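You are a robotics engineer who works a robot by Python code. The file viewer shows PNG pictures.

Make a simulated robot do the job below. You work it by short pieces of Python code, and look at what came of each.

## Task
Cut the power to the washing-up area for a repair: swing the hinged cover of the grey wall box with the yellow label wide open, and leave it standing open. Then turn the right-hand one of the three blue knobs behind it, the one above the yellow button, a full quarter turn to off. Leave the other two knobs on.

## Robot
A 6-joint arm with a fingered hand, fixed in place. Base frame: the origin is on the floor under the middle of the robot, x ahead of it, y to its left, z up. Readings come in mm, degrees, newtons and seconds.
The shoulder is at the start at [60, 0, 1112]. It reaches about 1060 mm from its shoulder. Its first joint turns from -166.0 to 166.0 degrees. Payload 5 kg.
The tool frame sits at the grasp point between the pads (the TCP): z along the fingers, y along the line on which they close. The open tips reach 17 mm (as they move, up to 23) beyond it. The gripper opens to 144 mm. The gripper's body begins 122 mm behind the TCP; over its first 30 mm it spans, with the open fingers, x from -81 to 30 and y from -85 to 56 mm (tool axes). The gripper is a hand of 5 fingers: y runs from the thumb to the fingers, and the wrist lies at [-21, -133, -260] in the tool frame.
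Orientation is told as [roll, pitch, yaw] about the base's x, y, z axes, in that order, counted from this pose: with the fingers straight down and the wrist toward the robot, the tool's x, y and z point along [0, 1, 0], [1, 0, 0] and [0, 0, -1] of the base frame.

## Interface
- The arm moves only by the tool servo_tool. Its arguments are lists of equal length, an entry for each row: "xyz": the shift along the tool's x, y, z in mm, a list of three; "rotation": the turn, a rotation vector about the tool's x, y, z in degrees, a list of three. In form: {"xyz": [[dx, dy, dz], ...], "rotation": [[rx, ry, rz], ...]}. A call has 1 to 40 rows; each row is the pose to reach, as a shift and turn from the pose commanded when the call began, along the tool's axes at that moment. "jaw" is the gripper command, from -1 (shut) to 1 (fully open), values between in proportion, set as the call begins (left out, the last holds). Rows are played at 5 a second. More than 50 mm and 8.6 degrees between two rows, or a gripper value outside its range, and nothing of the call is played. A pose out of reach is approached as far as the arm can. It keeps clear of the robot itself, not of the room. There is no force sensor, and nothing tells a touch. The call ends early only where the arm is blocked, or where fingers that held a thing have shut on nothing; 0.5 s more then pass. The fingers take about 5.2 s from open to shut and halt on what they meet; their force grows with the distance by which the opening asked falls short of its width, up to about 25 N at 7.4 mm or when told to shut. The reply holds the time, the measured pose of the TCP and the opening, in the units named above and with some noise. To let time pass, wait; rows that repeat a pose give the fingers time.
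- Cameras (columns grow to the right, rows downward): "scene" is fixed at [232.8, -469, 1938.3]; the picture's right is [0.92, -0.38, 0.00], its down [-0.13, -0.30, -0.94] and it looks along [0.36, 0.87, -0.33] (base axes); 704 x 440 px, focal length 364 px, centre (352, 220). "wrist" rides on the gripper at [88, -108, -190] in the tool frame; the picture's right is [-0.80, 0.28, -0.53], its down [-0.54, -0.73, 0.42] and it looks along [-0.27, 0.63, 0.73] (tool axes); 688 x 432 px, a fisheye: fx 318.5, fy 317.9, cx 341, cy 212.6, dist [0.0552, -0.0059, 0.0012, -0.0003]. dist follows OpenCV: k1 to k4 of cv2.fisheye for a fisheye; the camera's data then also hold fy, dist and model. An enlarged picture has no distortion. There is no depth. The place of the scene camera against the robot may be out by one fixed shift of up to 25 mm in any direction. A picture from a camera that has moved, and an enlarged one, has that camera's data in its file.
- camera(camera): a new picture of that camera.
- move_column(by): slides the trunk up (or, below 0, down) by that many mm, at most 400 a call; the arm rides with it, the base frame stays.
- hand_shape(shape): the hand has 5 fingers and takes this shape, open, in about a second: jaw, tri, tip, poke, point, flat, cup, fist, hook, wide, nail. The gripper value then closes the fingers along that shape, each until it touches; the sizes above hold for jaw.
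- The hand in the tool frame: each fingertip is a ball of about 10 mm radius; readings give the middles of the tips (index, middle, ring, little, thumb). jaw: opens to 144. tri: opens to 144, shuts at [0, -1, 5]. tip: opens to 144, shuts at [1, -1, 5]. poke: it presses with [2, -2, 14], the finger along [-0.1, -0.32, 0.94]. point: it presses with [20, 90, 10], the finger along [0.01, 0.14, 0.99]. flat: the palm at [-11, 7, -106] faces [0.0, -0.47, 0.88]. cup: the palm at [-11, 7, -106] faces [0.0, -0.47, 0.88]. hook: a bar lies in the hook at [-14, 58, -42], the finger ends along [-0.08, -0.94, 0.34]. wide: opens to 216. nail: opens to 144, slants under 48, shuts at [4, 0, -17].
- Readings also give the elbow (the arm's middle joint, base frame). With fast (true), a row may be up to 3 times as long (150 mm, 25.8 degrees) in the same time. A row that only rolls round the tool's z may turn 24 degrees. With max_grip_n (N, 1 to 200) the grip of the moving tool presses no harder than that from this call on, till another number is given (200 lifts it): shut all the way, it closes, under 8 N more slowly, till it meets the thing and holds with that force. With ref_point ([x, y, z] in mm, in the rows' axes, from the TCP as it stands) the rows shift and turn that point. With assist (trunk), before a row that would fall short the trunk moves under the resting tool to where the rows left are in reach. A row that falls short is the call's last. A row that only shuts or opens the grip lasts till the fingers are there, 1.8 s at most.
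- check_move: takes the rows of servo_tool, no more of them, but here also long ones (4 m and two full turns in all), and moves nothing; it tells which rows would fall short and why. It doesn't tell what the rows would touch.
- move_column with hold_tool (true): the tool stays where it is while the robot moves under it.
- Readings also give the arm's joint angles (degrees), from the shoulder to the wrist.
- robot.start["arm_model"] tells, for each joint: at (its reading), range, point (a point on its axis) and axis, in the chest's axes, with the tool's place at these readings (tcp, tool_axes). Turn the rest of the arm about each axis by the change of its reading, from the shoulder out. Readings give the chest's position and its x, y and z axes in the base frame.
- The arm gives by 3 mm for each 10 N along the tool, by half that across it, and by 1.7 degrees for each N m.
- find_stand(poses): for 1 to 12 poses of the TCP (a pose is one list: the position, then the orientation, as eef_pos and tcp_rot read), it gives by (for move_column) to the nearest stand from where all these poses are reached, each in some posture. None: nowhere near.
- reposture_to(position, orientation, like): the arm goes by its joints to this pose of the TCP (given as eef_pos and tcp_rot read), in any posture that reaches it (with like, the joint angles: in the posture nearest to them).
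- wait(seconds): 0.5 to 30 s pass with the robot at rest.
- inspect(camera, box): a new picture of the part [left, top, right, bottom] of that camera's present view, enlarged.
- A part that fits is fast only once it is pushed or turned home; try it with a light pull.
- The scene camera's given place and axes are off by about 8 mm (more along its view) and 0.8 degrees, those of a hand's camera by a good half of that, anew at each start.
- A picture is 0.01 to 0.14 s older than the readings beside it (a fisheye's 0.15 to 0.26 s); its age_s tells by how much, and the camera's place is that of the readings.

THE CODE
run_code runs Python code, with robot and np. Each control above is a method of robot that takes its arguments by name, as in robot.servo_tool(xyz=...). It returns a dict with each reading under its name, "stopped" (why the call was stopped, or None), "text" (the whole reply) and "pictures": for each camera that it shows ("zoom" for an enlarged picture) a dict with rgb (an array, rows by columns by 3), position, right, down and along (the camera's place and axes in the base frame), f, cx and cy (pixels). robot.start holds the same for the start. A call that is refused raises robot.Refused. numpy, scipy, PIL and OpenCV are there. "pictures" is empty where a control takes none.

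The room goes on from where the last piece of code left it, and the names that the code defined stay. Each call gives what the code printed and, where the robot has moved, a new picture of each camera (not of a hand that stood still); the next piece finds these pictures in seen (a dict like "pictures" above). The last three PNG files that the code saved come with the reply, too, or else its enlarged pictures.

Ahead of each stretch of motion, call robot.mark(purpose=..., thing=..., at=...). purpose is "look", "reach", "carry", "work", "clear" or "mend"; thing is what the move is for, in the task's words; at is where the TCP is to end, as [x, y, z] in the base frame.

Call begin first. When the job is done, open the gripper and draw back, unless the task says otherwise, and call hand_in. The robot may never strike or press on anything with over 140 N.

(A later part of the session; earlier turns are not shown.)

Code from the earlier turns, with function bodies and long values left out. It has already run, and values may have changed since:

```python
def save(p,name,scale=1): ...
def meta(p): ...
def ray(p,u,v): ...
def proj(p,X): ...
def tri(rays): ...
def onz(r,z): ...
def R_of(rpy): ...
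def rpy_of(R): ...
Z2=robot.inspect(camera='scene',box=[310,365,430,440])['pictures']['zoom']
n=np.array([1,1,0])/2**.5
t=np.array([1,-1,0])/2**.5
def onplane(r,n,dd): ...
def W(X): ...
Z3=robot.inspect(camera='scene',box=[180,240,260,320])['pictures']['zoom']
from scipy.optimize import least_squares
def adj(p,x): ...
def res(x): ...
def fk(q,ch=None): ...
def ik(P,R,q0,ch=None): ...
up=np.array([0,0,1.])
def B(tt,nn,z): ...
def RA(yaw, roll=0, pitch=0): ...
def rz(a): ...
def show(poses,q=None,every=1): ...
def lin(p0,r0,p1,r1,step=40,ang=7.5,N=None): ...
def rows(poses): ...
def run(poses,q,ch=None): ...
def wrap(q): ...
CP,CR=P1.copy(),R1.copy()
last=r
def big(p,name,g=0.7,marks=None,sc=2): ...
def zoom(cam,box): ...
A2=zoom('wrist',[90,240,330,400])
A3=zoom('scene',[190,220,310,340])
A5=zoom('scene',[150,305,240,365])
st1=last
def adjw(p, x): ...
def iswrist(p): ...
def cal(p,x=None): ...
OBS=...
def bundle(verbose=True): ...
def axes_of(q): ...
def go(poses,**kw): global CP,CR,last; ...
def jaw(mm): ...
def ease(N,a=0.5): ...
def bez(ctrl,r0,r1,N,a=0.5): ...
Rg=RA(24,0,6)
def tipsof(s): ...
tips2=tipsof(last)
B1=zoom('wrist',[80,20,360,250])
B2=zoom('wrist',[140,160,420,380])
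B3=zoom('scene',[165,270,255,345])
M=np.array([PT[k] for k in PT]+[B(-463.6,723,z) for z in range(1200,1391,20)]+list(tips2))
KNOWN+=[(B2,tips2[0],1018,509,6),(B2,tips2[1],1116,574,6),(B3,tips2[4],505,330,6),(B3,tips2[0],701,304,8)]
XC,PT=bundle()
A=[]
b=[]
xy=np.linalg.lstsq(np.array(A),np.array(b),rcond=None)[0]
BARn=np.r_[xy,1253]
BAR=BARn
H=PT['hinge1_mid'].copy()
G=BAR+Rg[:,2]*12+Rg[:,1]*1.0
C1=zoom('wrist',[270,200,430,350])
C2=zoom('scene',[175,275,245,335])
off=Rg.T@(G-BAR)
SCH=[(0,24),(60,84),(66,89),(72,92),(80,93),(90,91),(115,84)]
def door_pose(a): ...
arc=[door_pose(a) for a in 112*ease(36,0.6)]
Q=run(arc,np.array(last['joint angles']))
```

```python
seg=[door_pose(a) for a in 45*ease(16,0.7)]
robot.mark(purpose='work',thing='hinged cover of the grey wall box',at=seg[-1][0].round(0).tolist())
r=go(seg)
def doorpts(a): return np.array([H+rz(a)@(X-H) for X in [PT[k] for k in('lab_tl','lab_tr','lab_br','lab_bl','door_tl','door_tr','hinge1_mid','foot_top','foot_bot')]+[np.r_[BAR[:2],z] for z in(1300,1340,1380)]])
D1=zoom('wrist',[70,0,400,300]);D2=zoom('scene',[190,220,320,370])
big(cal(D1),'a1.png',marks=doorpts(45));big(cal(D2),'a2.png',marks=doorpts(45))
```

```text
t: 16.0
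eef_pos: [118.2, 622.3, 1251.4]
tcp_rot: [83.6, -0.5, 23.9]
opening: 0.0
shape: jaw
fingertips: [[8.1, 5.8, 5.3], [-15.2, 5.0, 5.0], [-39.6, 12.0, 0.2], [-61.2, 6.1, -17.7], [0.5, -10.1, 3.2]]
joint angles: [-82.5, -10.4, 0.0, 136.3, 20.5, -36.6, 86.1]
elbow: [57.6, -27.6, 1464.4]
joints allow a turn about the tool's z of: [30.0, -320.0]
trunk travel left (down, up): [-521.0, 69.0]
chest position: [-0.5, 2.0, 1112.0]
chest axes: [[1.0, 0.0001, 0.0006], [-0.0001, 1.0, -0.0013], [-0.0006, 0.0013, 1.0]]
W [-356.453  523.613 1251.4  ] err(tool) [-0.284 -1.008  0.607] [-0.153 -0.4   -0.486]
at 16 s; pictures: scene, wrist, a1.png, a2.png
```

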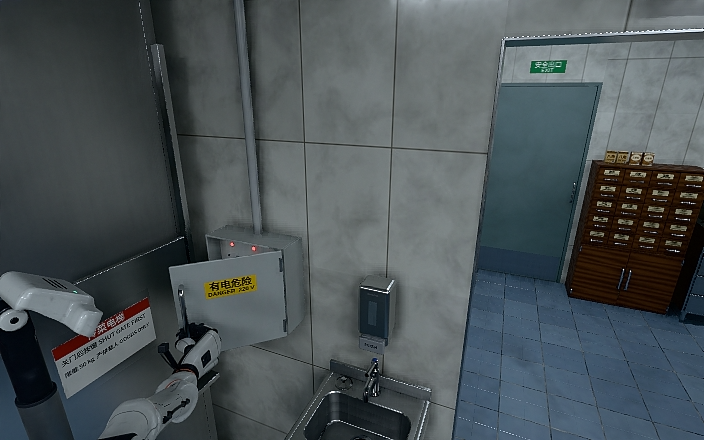

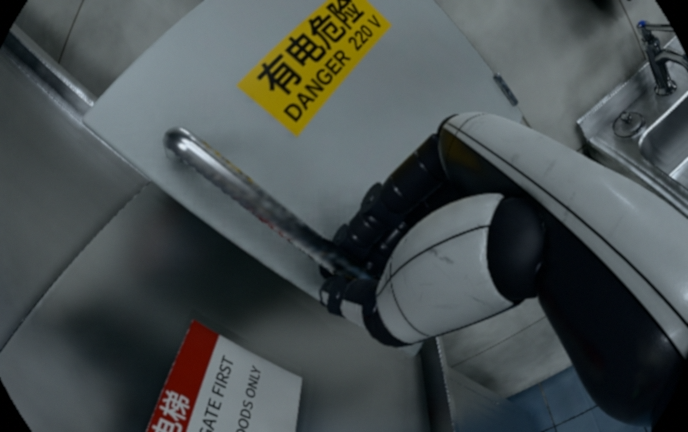

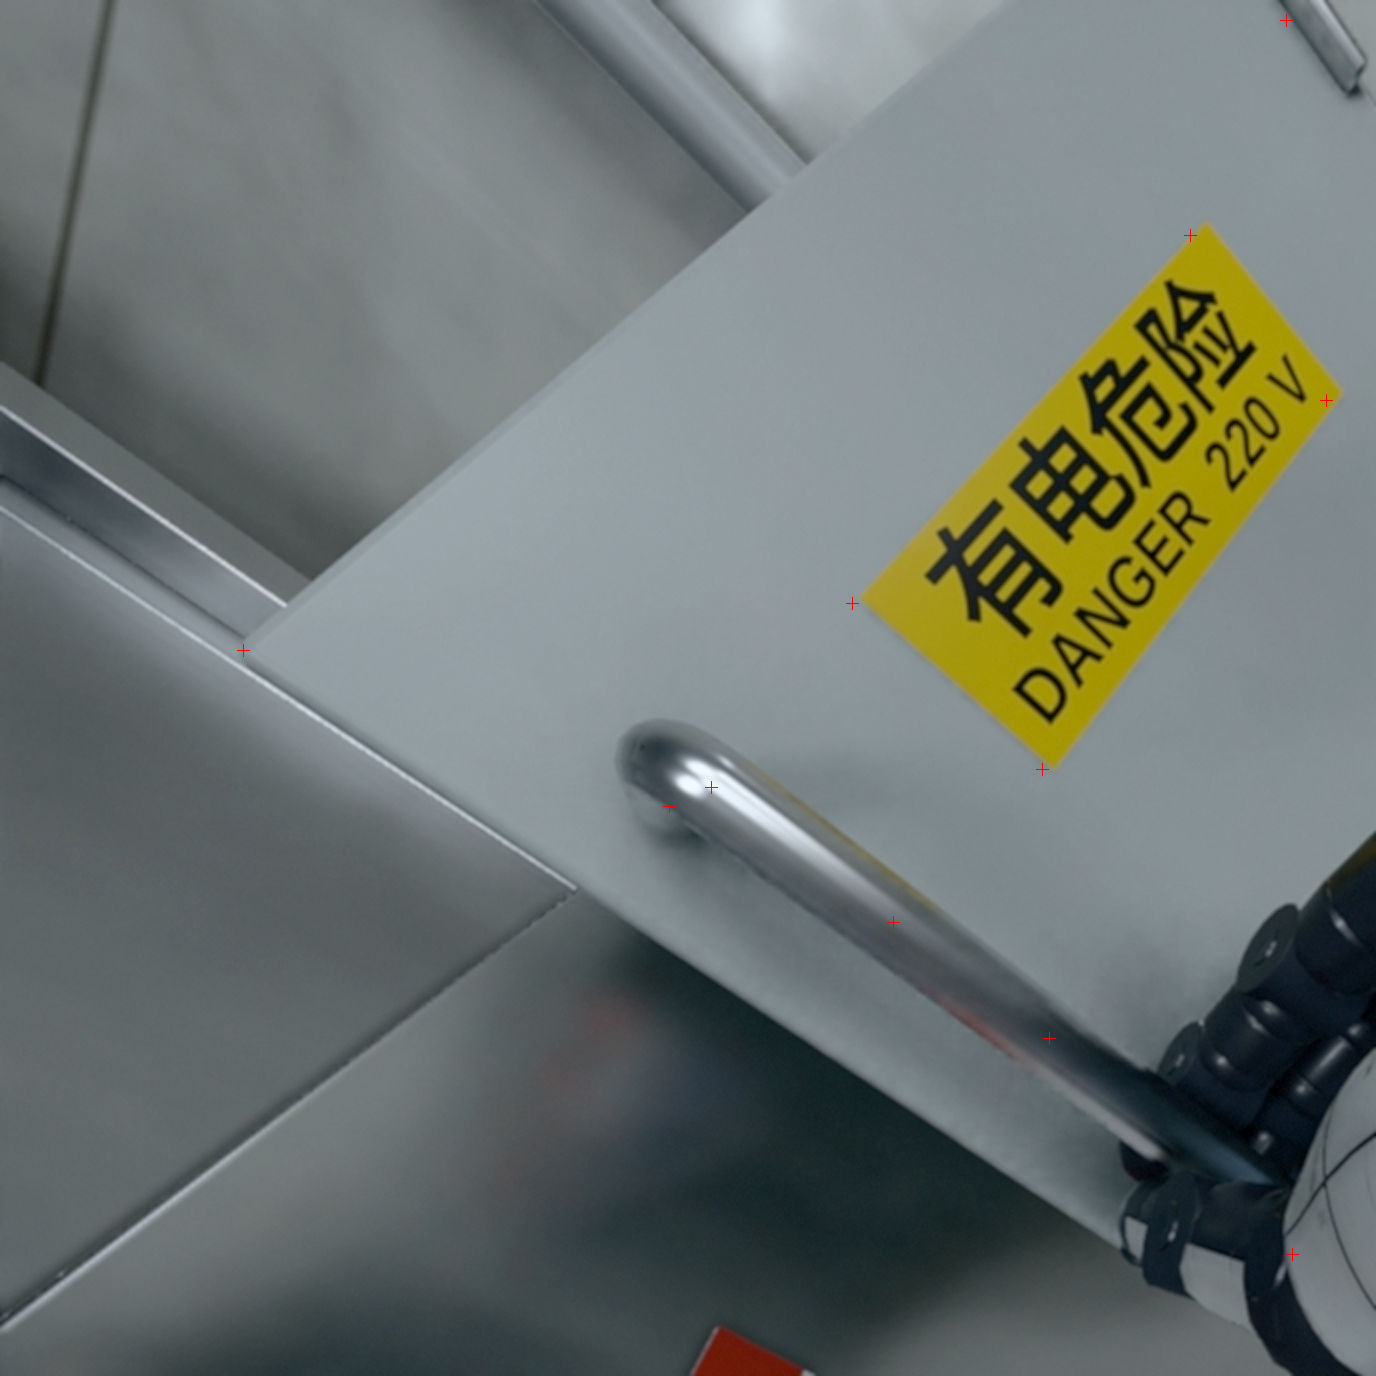

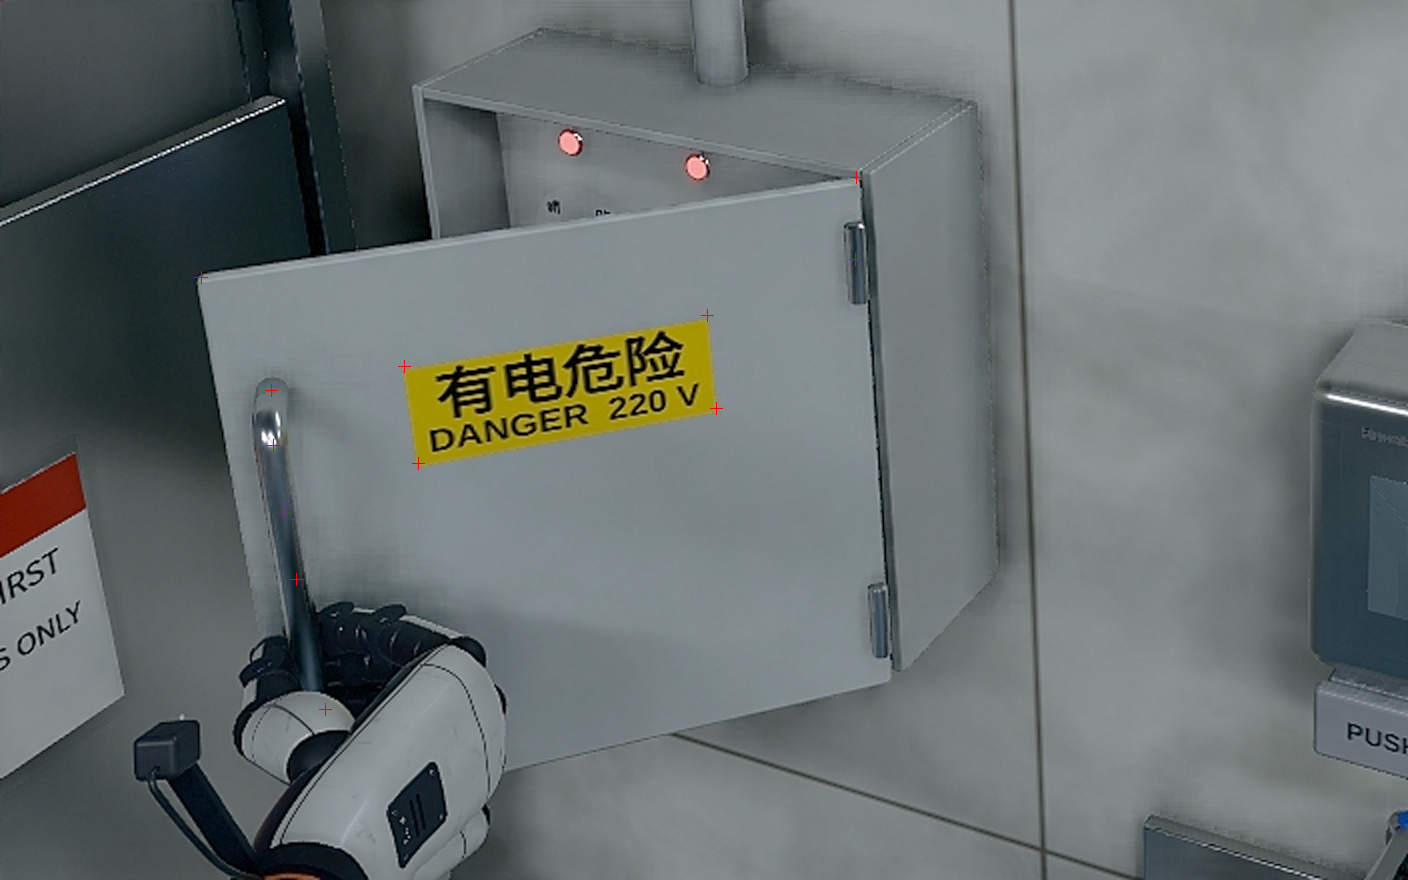

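```python
DO={45:[(D1,'lab_tl',858,600),(D1,'lab_tr',1207,221),(D1,'lab_br',1344,391),(D1,'lab_bl',1054,769),(D2,'lab_tl',405,369),(D2,'lab_tr',708,320),(D2,'lab_br',717,412),(D2,'lab_bl',418,466),(D2,'hinge1_mid',856,263)]}
def fit_h():
    ks=list(DO)
    def f(x):
        Hh=H+t*x[0]+n*x[1];r=[x[0]/5,x[1]/8]
        for i,k in enumerate(ks):
            for p,nm,u,v in DO[k]:
                sg=np.hypot(1.0,2*p['f']*(0.003 if iswrist(p) else 0.0002))
                r+=list((proj(cal(p),Hh+rz(x[2+i])@(PT[nm]-Hh))[0]*2-(u,v))/sg)
        return np.array(r)
    s=least_squares(f,np.r_[0,0,ks].astype(float));print(s.x,np.sqrt(np.diag(np.linalg.inv(s.jac.T@s.jac))),np.abs(s.fun).max())
    return H+t*s.x[0]+n*s.x[1]
Hn=fit_h();print(W(Hn))
```

```text
[ 8.095  3.57  44.332] [1.001 0.454 0.276] 2.490729520324195
[-148.273  769.873 1253.   ]
at 16 s; pictures: none, as the robot has not moved
```

```python
Hold=H.copy();Hn=B(-150,770.3,1253)
def door_pose(a,Hh=None):
    Hh=Hn if Hh is None else Hh
    R=RA(np.interp(a,*zip(*SCH)),0,6)
    return Hh+rz(a)@(BAR-Hh)+R@off,R
def doorpts(a): return np.array([Hn+rz(a)@(X-Hn) for X in [PT[k] for k in('lab_tl','lab_tr','lab_br','lab_bl','door_tl','door_tr','hinge1_mid','foot_top','foot_bot')]+[np.r_[BAR[:2],z] for z in(1300,1340,1380)]])
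ss=ease(18,0.7)
seg=[door_pose(45+47*s,Hold+(Hn-Hold)*min(1,3*s)) for s in ss]
robot.mark(purpose='work',thing='hinged cover of the grey wall box',at=seg[-1][0].round(0).tolist())
r=go(seg)
E1=zoom('wrist',[70,0,420,330]);E2=zoom('scene',[190,220,320,380])
big(cal(E1),'a1.png',marks=doorpts(92));big(cal(E2),'a2.png',marks=doorpts(92))
```

```text
t: 20.0
eef_pos: [249.4, 399.0, 1251.6]
tcp_rot: [83.7, -0.4, 45.6]
opening: 0.0
shape: jaw
fingertips: [[8.7, 4.8, 4.9], [-14.8, 2.5, 2.8], [-38.5, 9.9, 0.7], [-60.5, 9.4, -17.8], [0.3, -8.7, 3.7]]
joint angles: [-22.9, -14.3, 0.0, 139.9, -58.8, -90.0, 166.7]
elbow: [12.5, -18.9, 1463.8]
joints allow a turn about the tool's z of: [0.0, -70.0]
trunk travel left (down, up): [-521.0, 69.0]
chest position: [-0.2, 0.8, 1112.1]
chest axes: [[1.0, 0.0, -0.0001], [0.0, 1.0, -0.0009], [0.0001, 0.0009, 1.0]]
W [-105.783  458.488 1251.6  ] err(tool) [-0.11  -0.136  0.347] [ 0.116 -0.299 -0.415]
at 20 s; pictures: scene, wrist, a1.png, a2.png
```

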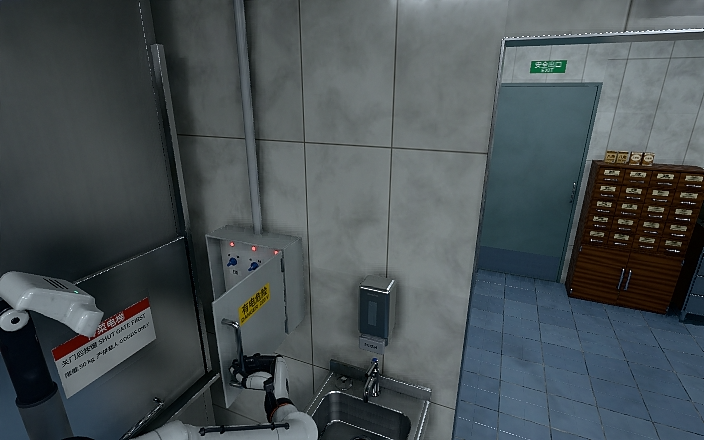

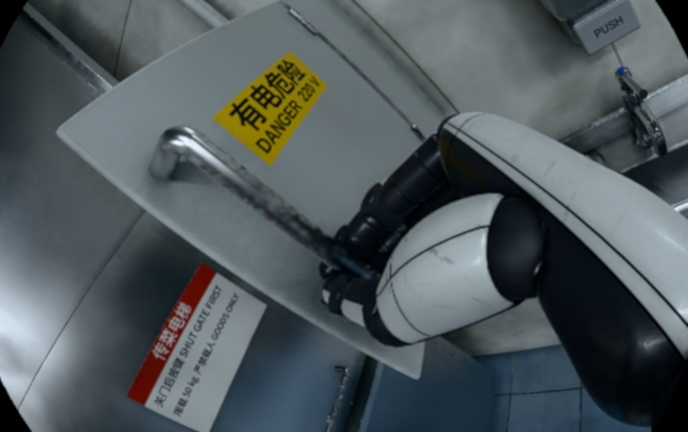

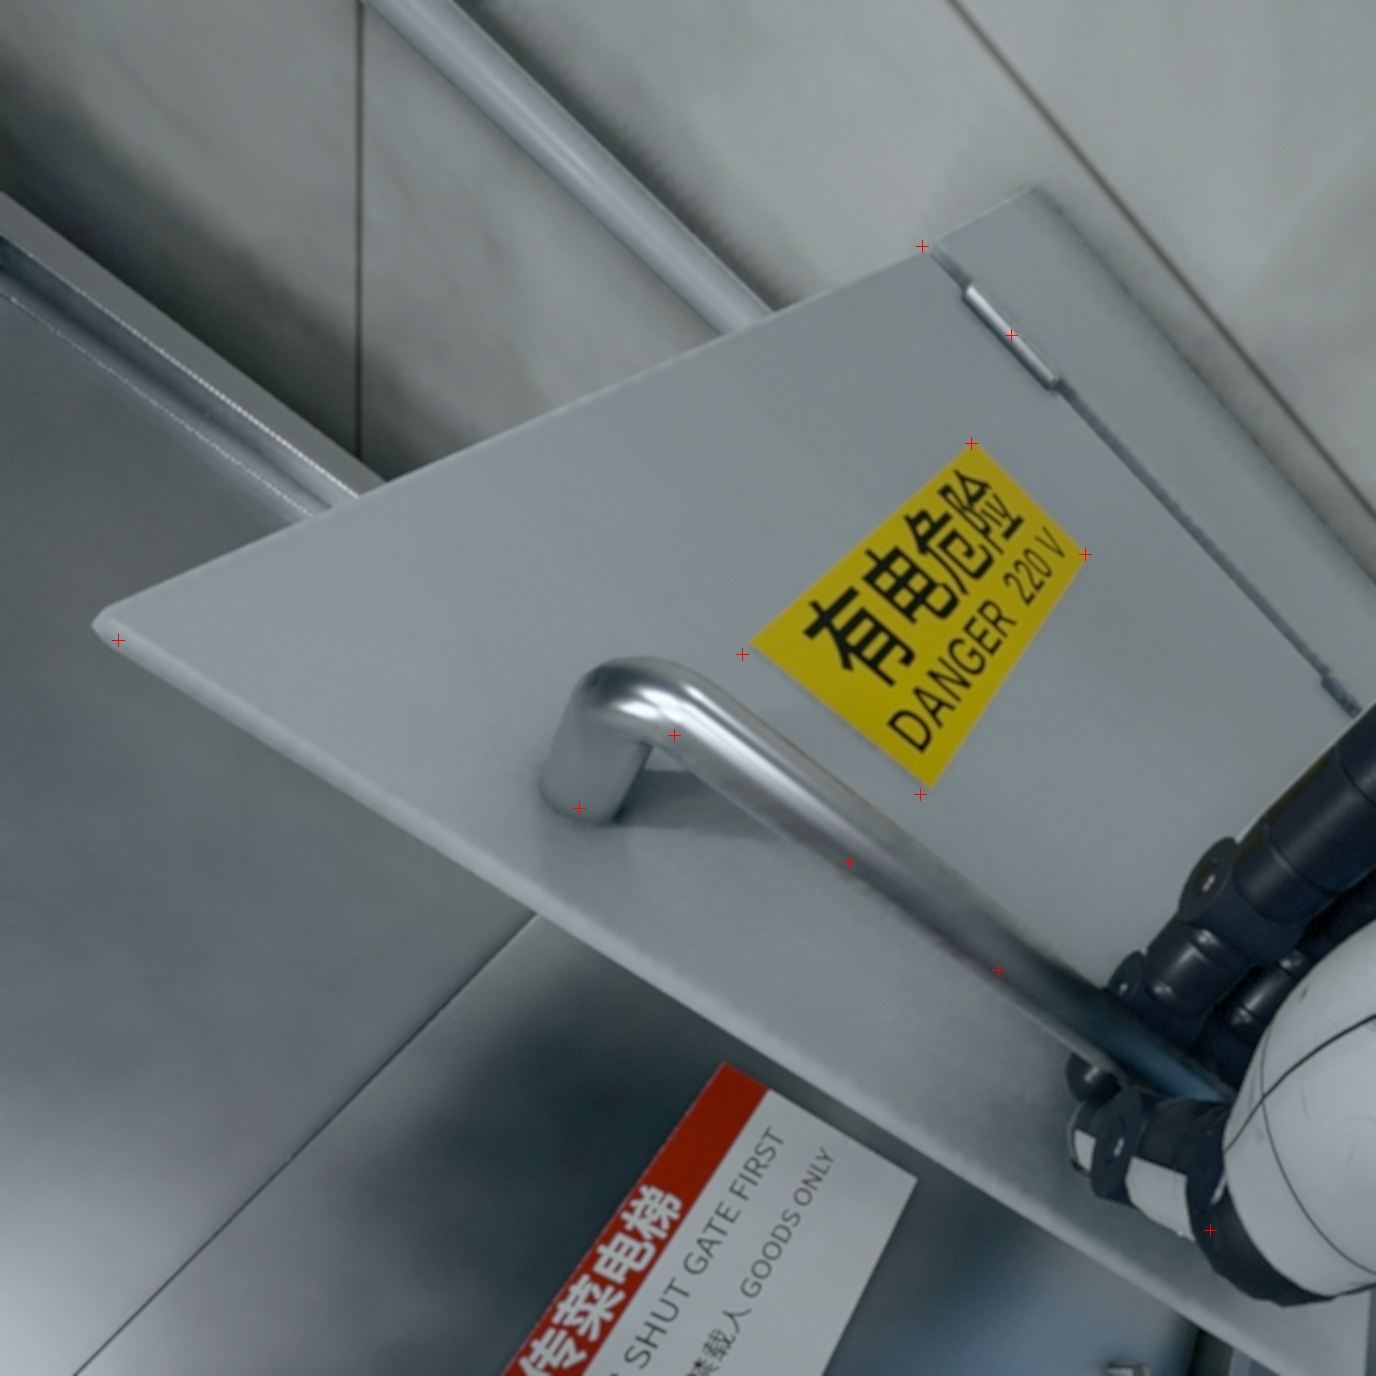

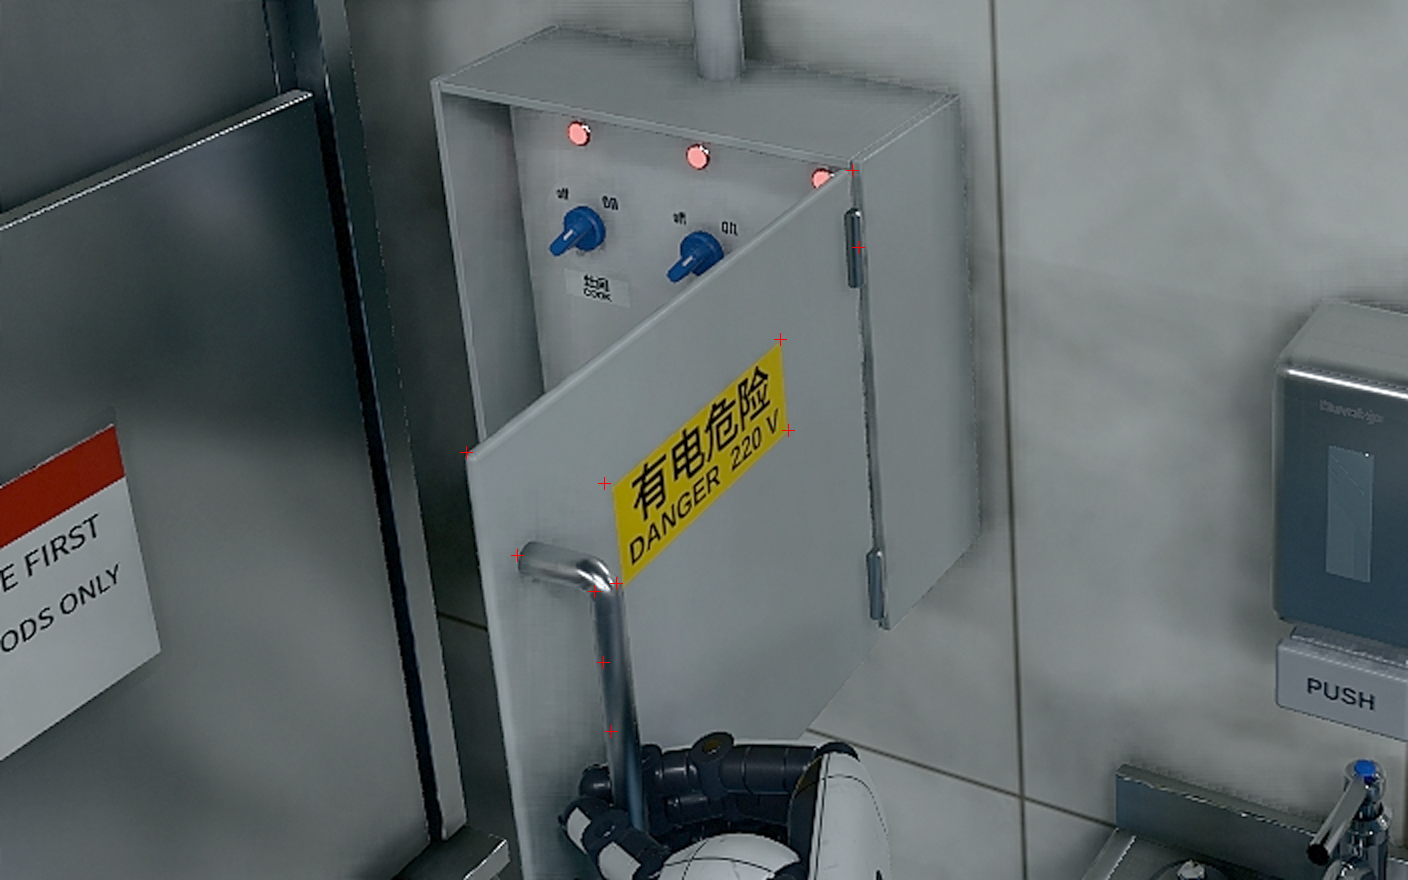

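```python
DO[92]=[(E1,'lab_tl',750,642),(E1,'lab_tr',974,442),(E1,'lab_br',1086,555),(E1,'lab_bl',931,788),(E2,'lab_tl',612,486),(E2,'lab_tr',780,345),(E2,'lab_br',787,434),(E2,'lab_bl',624,586)]
Hf=fit_h();print(W(Hf))
E3=zoom('scene',[215,232,290,285]);big(E3,'a1.png')
print('panel/left wall', W(onplane(ray(cal(E2),512/2,110/2),t,-484)),W(onplane(ray(cal(E2),544/2,390/2),t,-484)))
print('front left inner', W(onplane(ray(cal(E2),441/2,93/2),n,777)))
for nn in (845,855):
  for nm,u,v in [('lamp1',579,133),('lamp2',698,156),('lamp3',823,180),('k1',586,228),('k2',703,252)]:
    print(nm,W(onplane(ray(cal(E2),u/2,v/2),n,nn)))
```

```text
[ 7.046  2.854 44.649 93.497] [0.409 0.273 0.181 0.167] 3.285672039009896
[-149.323  769.158 1253.   ]
panel/left wall [-484.     842.793 1416.21 ] [-484.     839.732 1193.86 ]
front left inner [-479.68   777.    1453.924]
lamp1 [-427.927  845.    1407.232]
lamp2 [-326.853  845.    1407.349]
lamp3 [-226.348  845.    1407.582]
k1 [-431.408  845.    1333.625]
k2 [-330.244  845.    1334.635]
lamp1 [-437.135  855.    1401.799]
lamp2 [-335.055  855.    1401.917]
lamp3 [-233.55   855.    1402.152]
k1 [-440.65  855.   1327.46]
k2 [-338.479  855.    1328.48 ]
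at 20 s; pictures: a1.png
```

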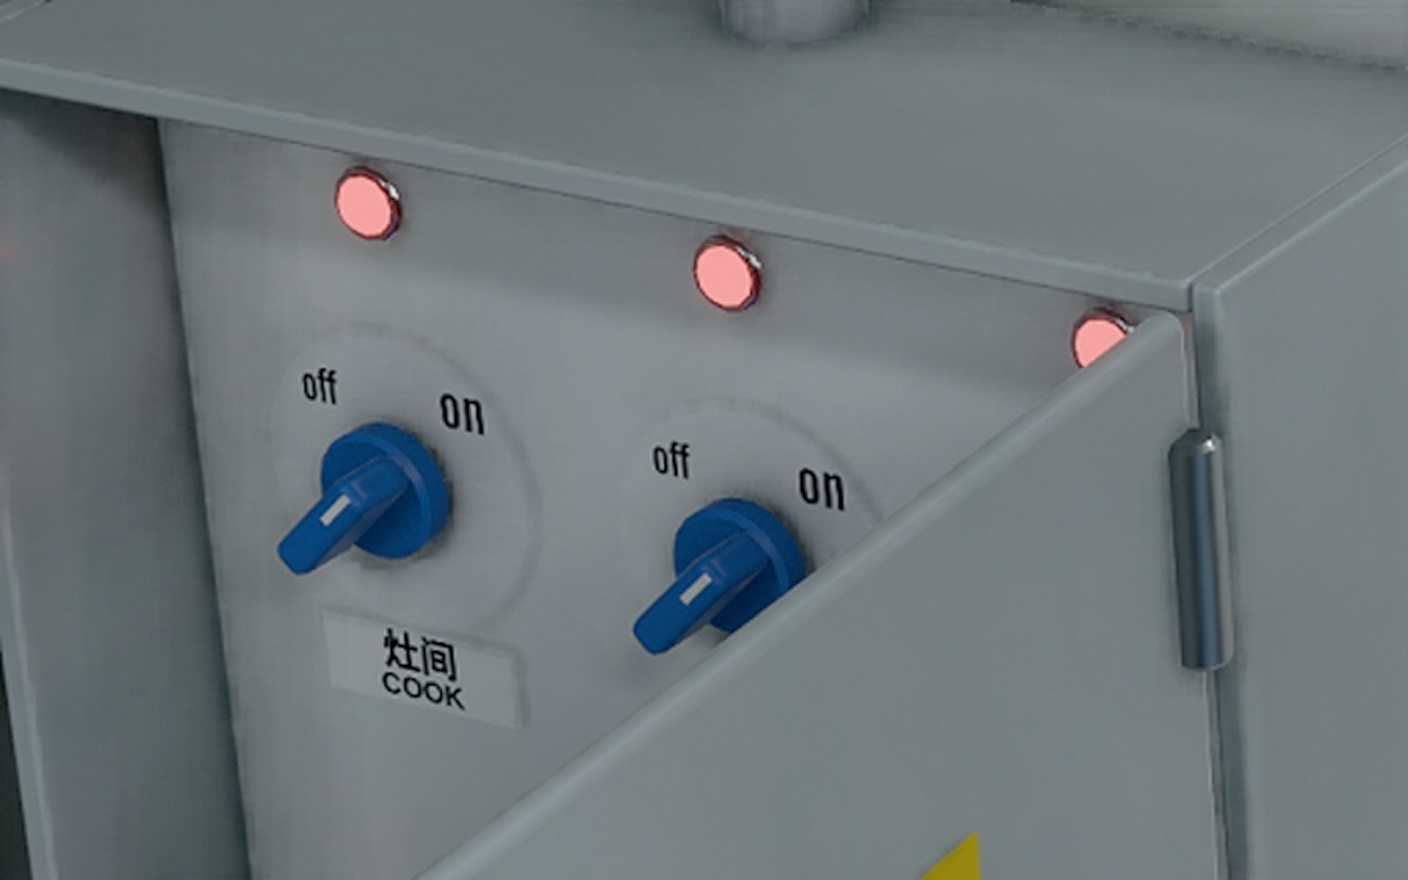

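```python
Hn=Hf.copy()
stE=last;E4=zoom('scene',[220,340,300,410])
seg=[door_pose(92+12*s) for s in ease(7,0.8)]
print(robot.check_move(**rows(seg))['text'])
robot.mark(purpose='work',thing='hinged cover of the grey wall box',at=seg[-1][0].round(0).tolist())
r=go(seg)
F2=zoom('scene',[200,230,330,400])
big(cal(F2),'a2.png',marks=doorpts(104))
```

```text
every row is in reach
fingertips at the last pose, as now bent (base frame): [[307.0, 374.0, 1259.0], [307.0, 369.0, 1236.0], [317.0, 370.0, 1213.0], [330.0, 354.0, 1193.0], [298.0, 362.0, 1251.0]]
t: 21.9
eef_pos: [307.8, 366.8, 1252.0]
tcp_rot: [83.8, -0.2, 42.4]
opening: 0.0
shape: jaw
fingertips: [[9.4, 7.4, 6.2], [-15.1, 4.0, 2.1], [-39.1, 12.1, -0.5], [-60.6, 14.5, -18.5], [0.0, -6.4, 2.3]]
joint angles: [-14.2, -9.5, 0.0, 135.4, -59.7, -95.9, 169.5]
elbow: [39.9, -4.5, 1466.8]
joints allow a turn about the tool's z of: [0.0, -70.0]
trunk travel left (down, up): [-521.0, 69.0]
chest position: [0.3, 1.1, 1112.1]
chest axes: [[1.0, 0.0, -0.0005], [0.0, 1.0, -0.0012], [0.0005, 0.0012, 1.0]]
W [ -41.719  477.014 1252.   ] err(tool) [ 0.242  1.197 -0.135] [ 0.297 -0.199 -0.233]
at 22 s; pictures: scene, wrist, a2.png
```

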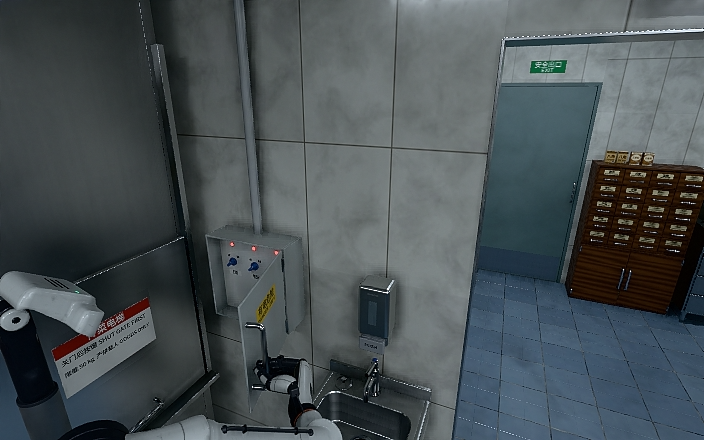

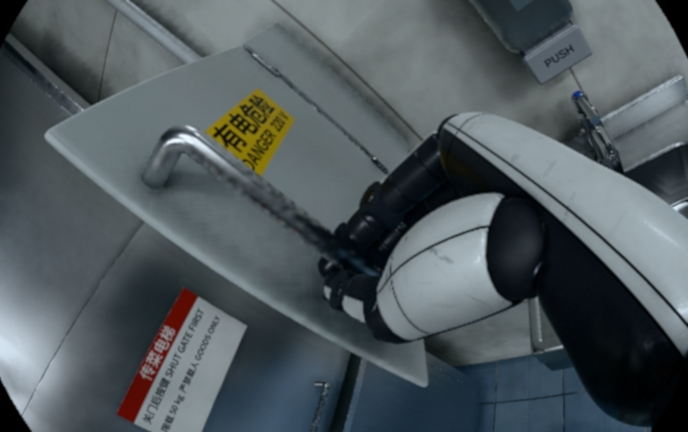

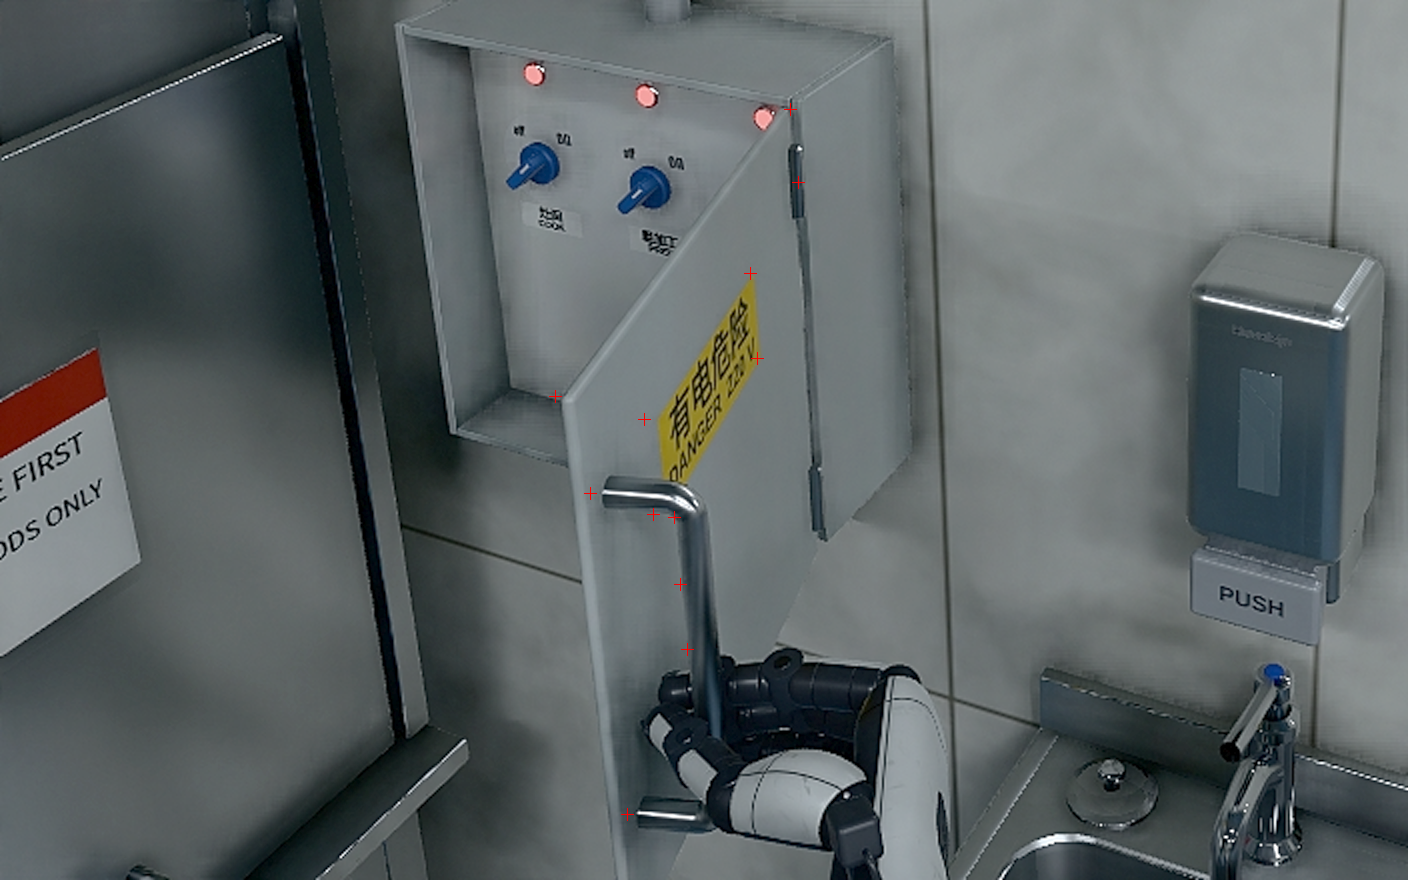

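```python
F1=zoom('wrist',[30,20,420,400]);big(cal(F1),'a1.png',marks=doorpts(106.5))
F3=zoom('scene',[235,340,325,420]);stF=last
def toolpts(s,L): return np.array(s['eef_pos'])+np.array(L,float)@R_of(s['tcp_rot']).T
big(cal(F3),'a2.png',marks=np.r_[tipsof(last),doorpts(106.5)],g=0.55)
big(cal(E4),'a3.png',marks=tipsof(stE),g=0.55)
b=Hn+rz(106.5)@(BAR-Hn);print(CR.T@(b-CP))
```

```text
[ -1.302   5.127 -24.387]
at 22 s; pictures: a1.png, a2.png, a3.png
```

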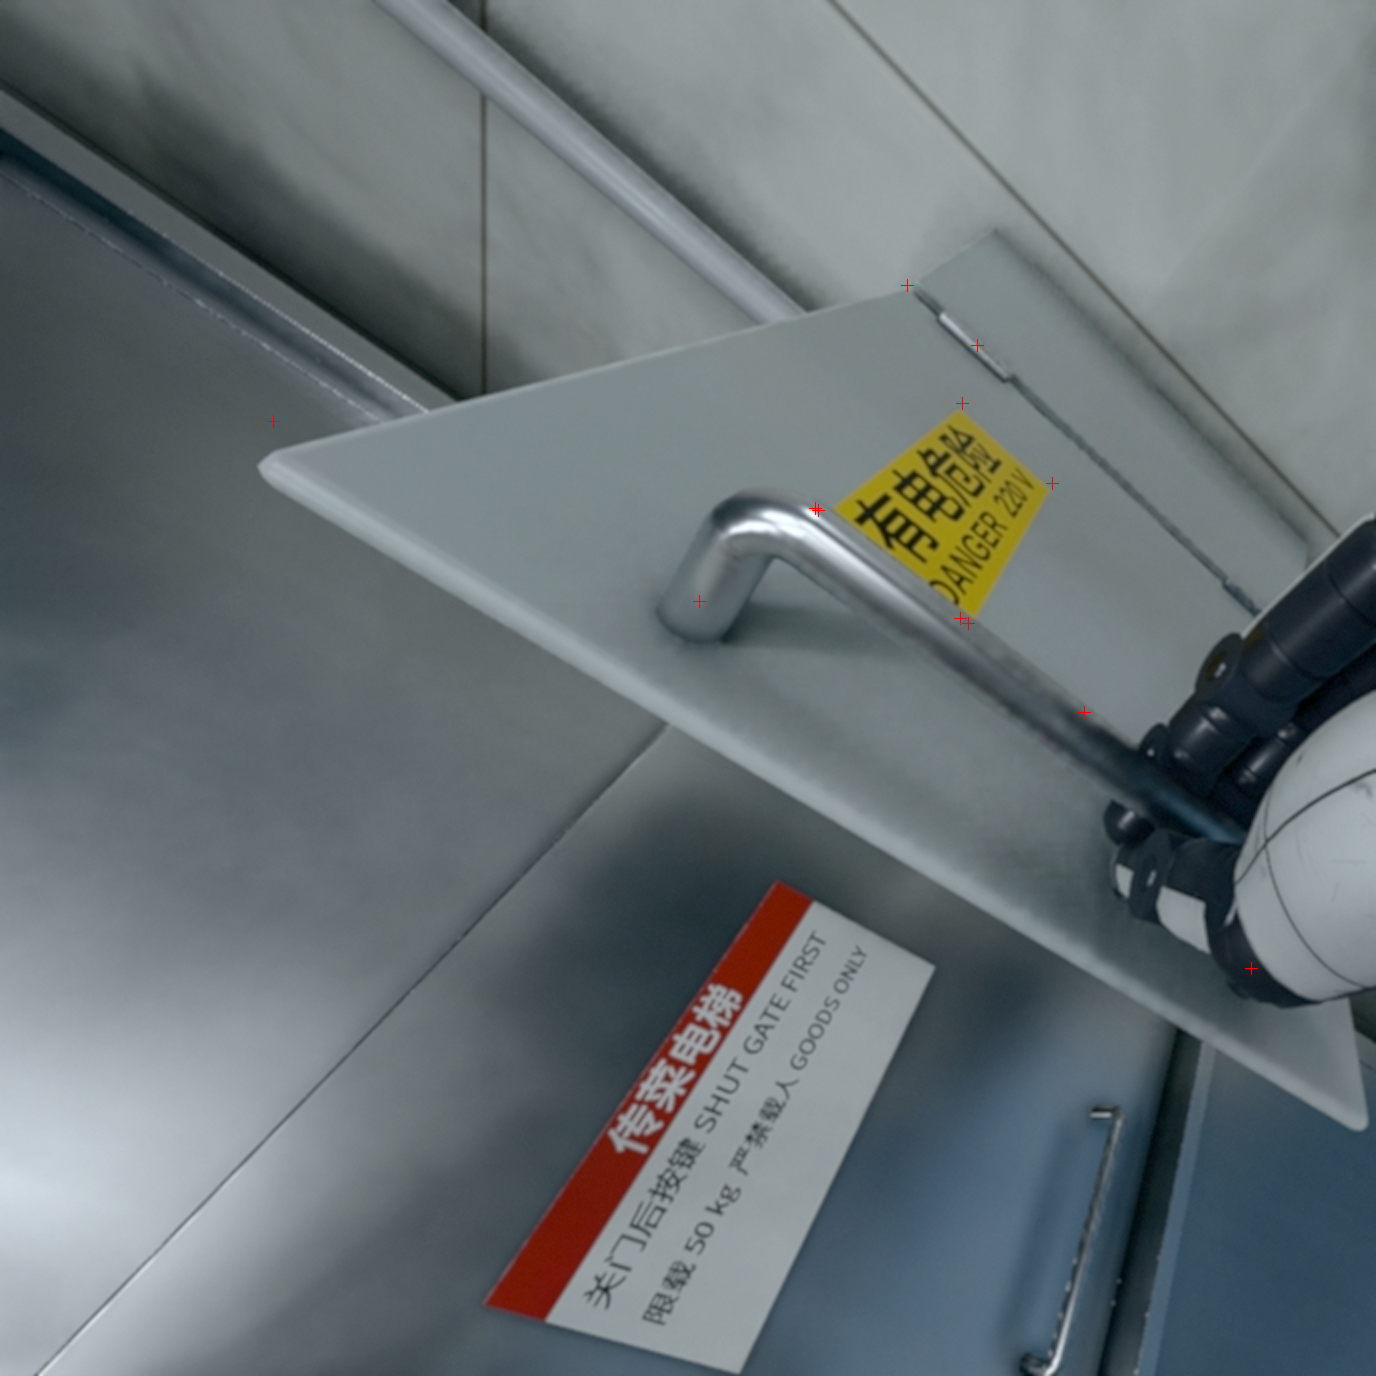

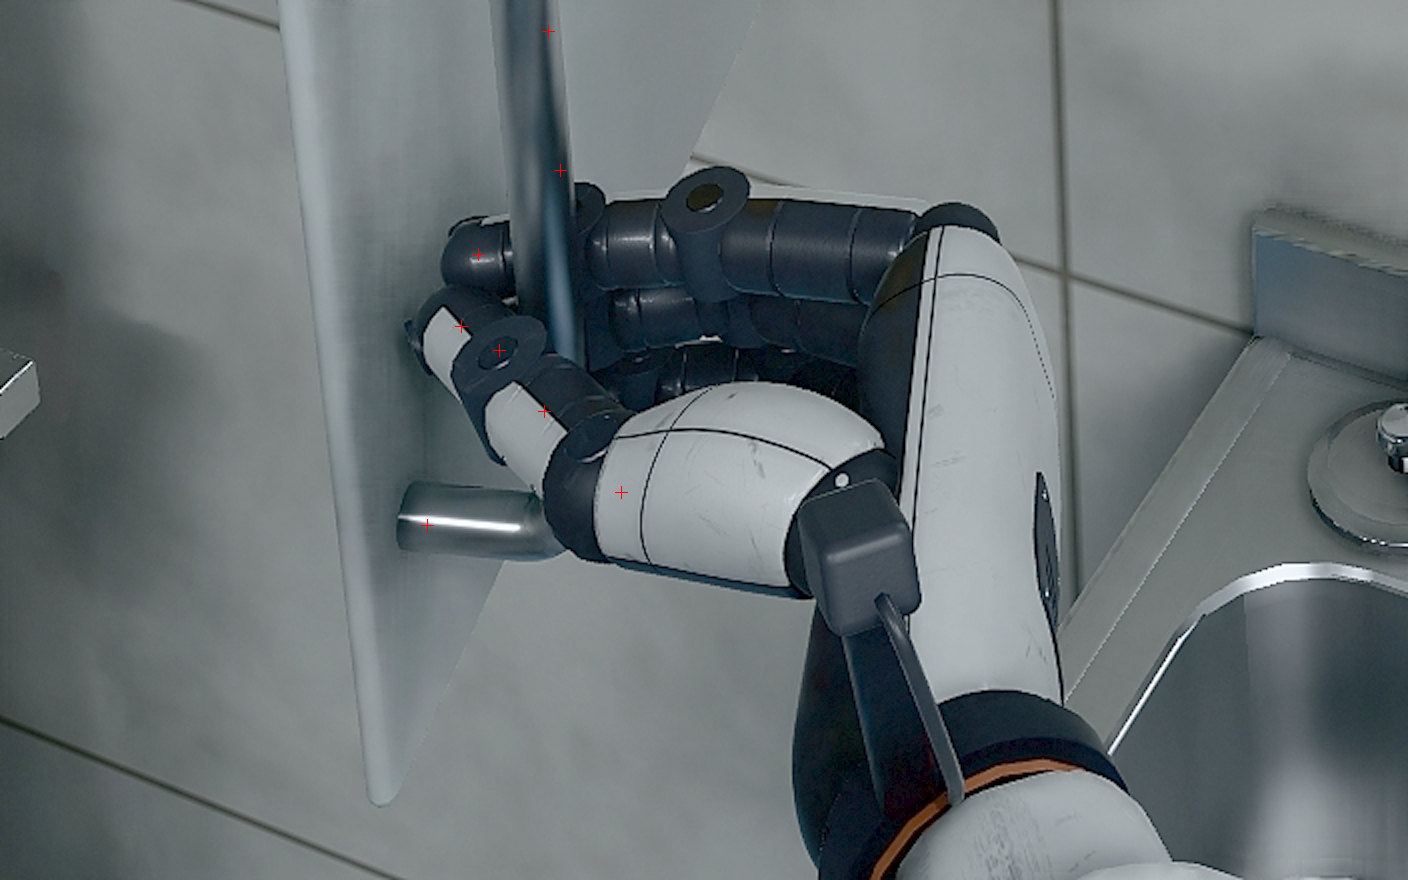

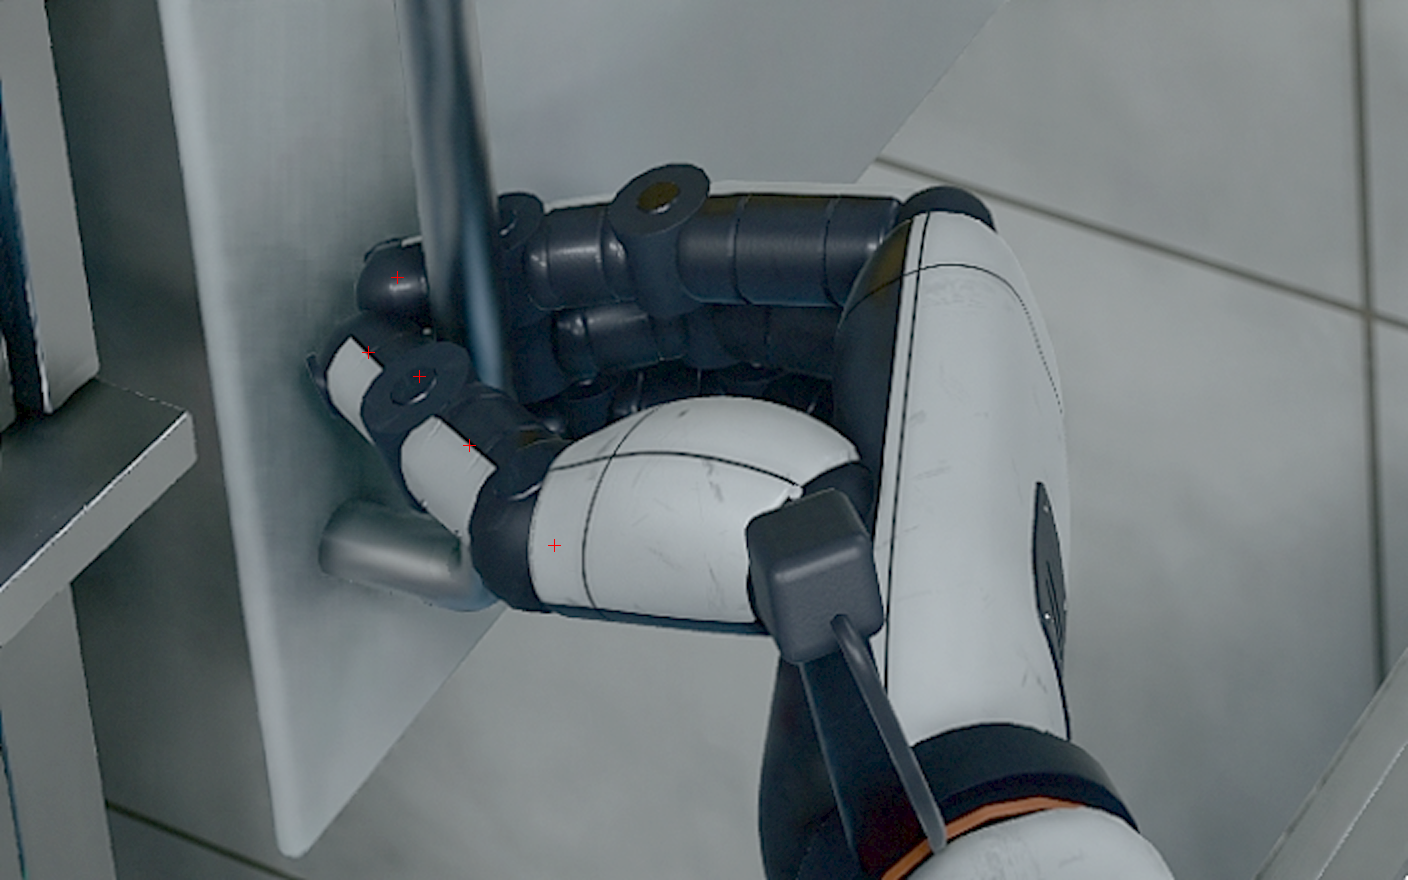

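```python
stC={'eef_pos':[191.0,853.1,1250.0],'tcp_rot':[83.8,-0.3,-20.9]};stB={'eef_pos':[165.0,792.4,1257.4],'tcp_rot':[83.9,-0.2,-20.9]}
stD={'eef_pos':[118.2,622.3,1251.4],'tcp_rot':[83.6,-0.5,23.9]};st0=robot.start
def tray(s,p,u,v):
    o,d=ray(cal(p),u/2,v/2);R=R_of(s['tcp_rot']);return R.T@(o-np.array(s['eef_pos'])),R.T@d
print('idx PIP pin shut',tri([tray(stF,F1,1218,668),tray(stF,F3,705,197),tray(stC,C2,722,231),tray(stC,C1,835,15)]))
print('idx DIP pin shut',tri([tray(stC,C2,724,188),tray(stC,C1,590,320)]))
print('idx PIP pin 37',tri([tray(stB,B3,698,336),tray(stB,B2,1165,235)]))
print('idx DIP pin 37',tri([tray(stB,B3,713,296),tray(stB,B2,1045,380)]))
print('thumb IP pin 37',tri([tray(stB,B3,410,341),tray(stB,B2,957,868)]))
print('thumb IP pin shut',tri([tray(stC,C2,530,232),tray(stC,C1,550,845)]))
print('idx MCP',tri([tray(stF,F3,955,243),tray(stC,C2,680,372),tray(st1,A5,748,512)]))
for nm,s,p,u,v,x in [('mid PIP pin shut',stC,C2,820,328,-3),('mid PIP pin 37',stB,B3,772,416,-3),('mid MCP',stC,C2,712,482,-10),('ring PIP shut',stC,C2,822,470,-37),('ring PIP 37',stB,B3,752,555,-37),('lit PIP 37',stB,B3,694,660,-60),('ring MCP',stC,C2,690,587,-34),('lit MCP',stC,C2,640,708,-60)]:
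    print(nm,onplane(tray(s,p,u,v),np.array([1.,0,0]),x))
print('lit MCP',tri([tray(stC,C2,645,708),tray(st0,Z2,915,415)]),'ring MCP',tri([tray(stC,C2,692,587),tray(st0,Z2,918,280)]))
```

```text
idx PIP pin shut (array([ 22.566,  28.746, -49.196]), [2.4, 1.3, 1.1, 1.0])
idx DIP pin shut (array([ 20.269,  17.018, -16.384]), [0.6, 0.6])
idx PIP pin 37 (array([ 24.395,  49.275, -50.105]), [0.2, 0.2])
idx DIP pin 37 (array([ 20.981,  40.766, -15.037]), [0.2, 0.2])
thumb IP pin 37 (array([ 12.972, -45.643, -26.517]), [0.4, 0.4])
thumb IP pin shut (array([ 12.273, -29.44 , -24.18 ]), [0.7, 0.7])
idx MCP (array([  16.93 ,   42.007, -113.294]), [0.2, 1.0, 0.9])
mid PIP pin shut [ -3.     49.809 -47.856]
mid PIP pin 37 [ -3.     67.329 -46.944]
mid MCP [ -10.      47.353 -116.912]
ring PIP shut [-37.    50.25 -56.37]
ring PIP 37 [-37.     65.605 -67.34 ]
lit PIP 37 [-60.     53.534 -86.251]
ring MCP [ -34.      42.031 -122.52 ]
lit MCP [ -60.      31.361 -131.867]
lit MCP (array([ -68.551,   26.242, -116.412]), [0.3, 0.3]) ring MCP (array([ -39.36 ,   40.355, -113.781]), [1.7, 1.7])
at 22 s; pictures: none, as the robot has not moved
```

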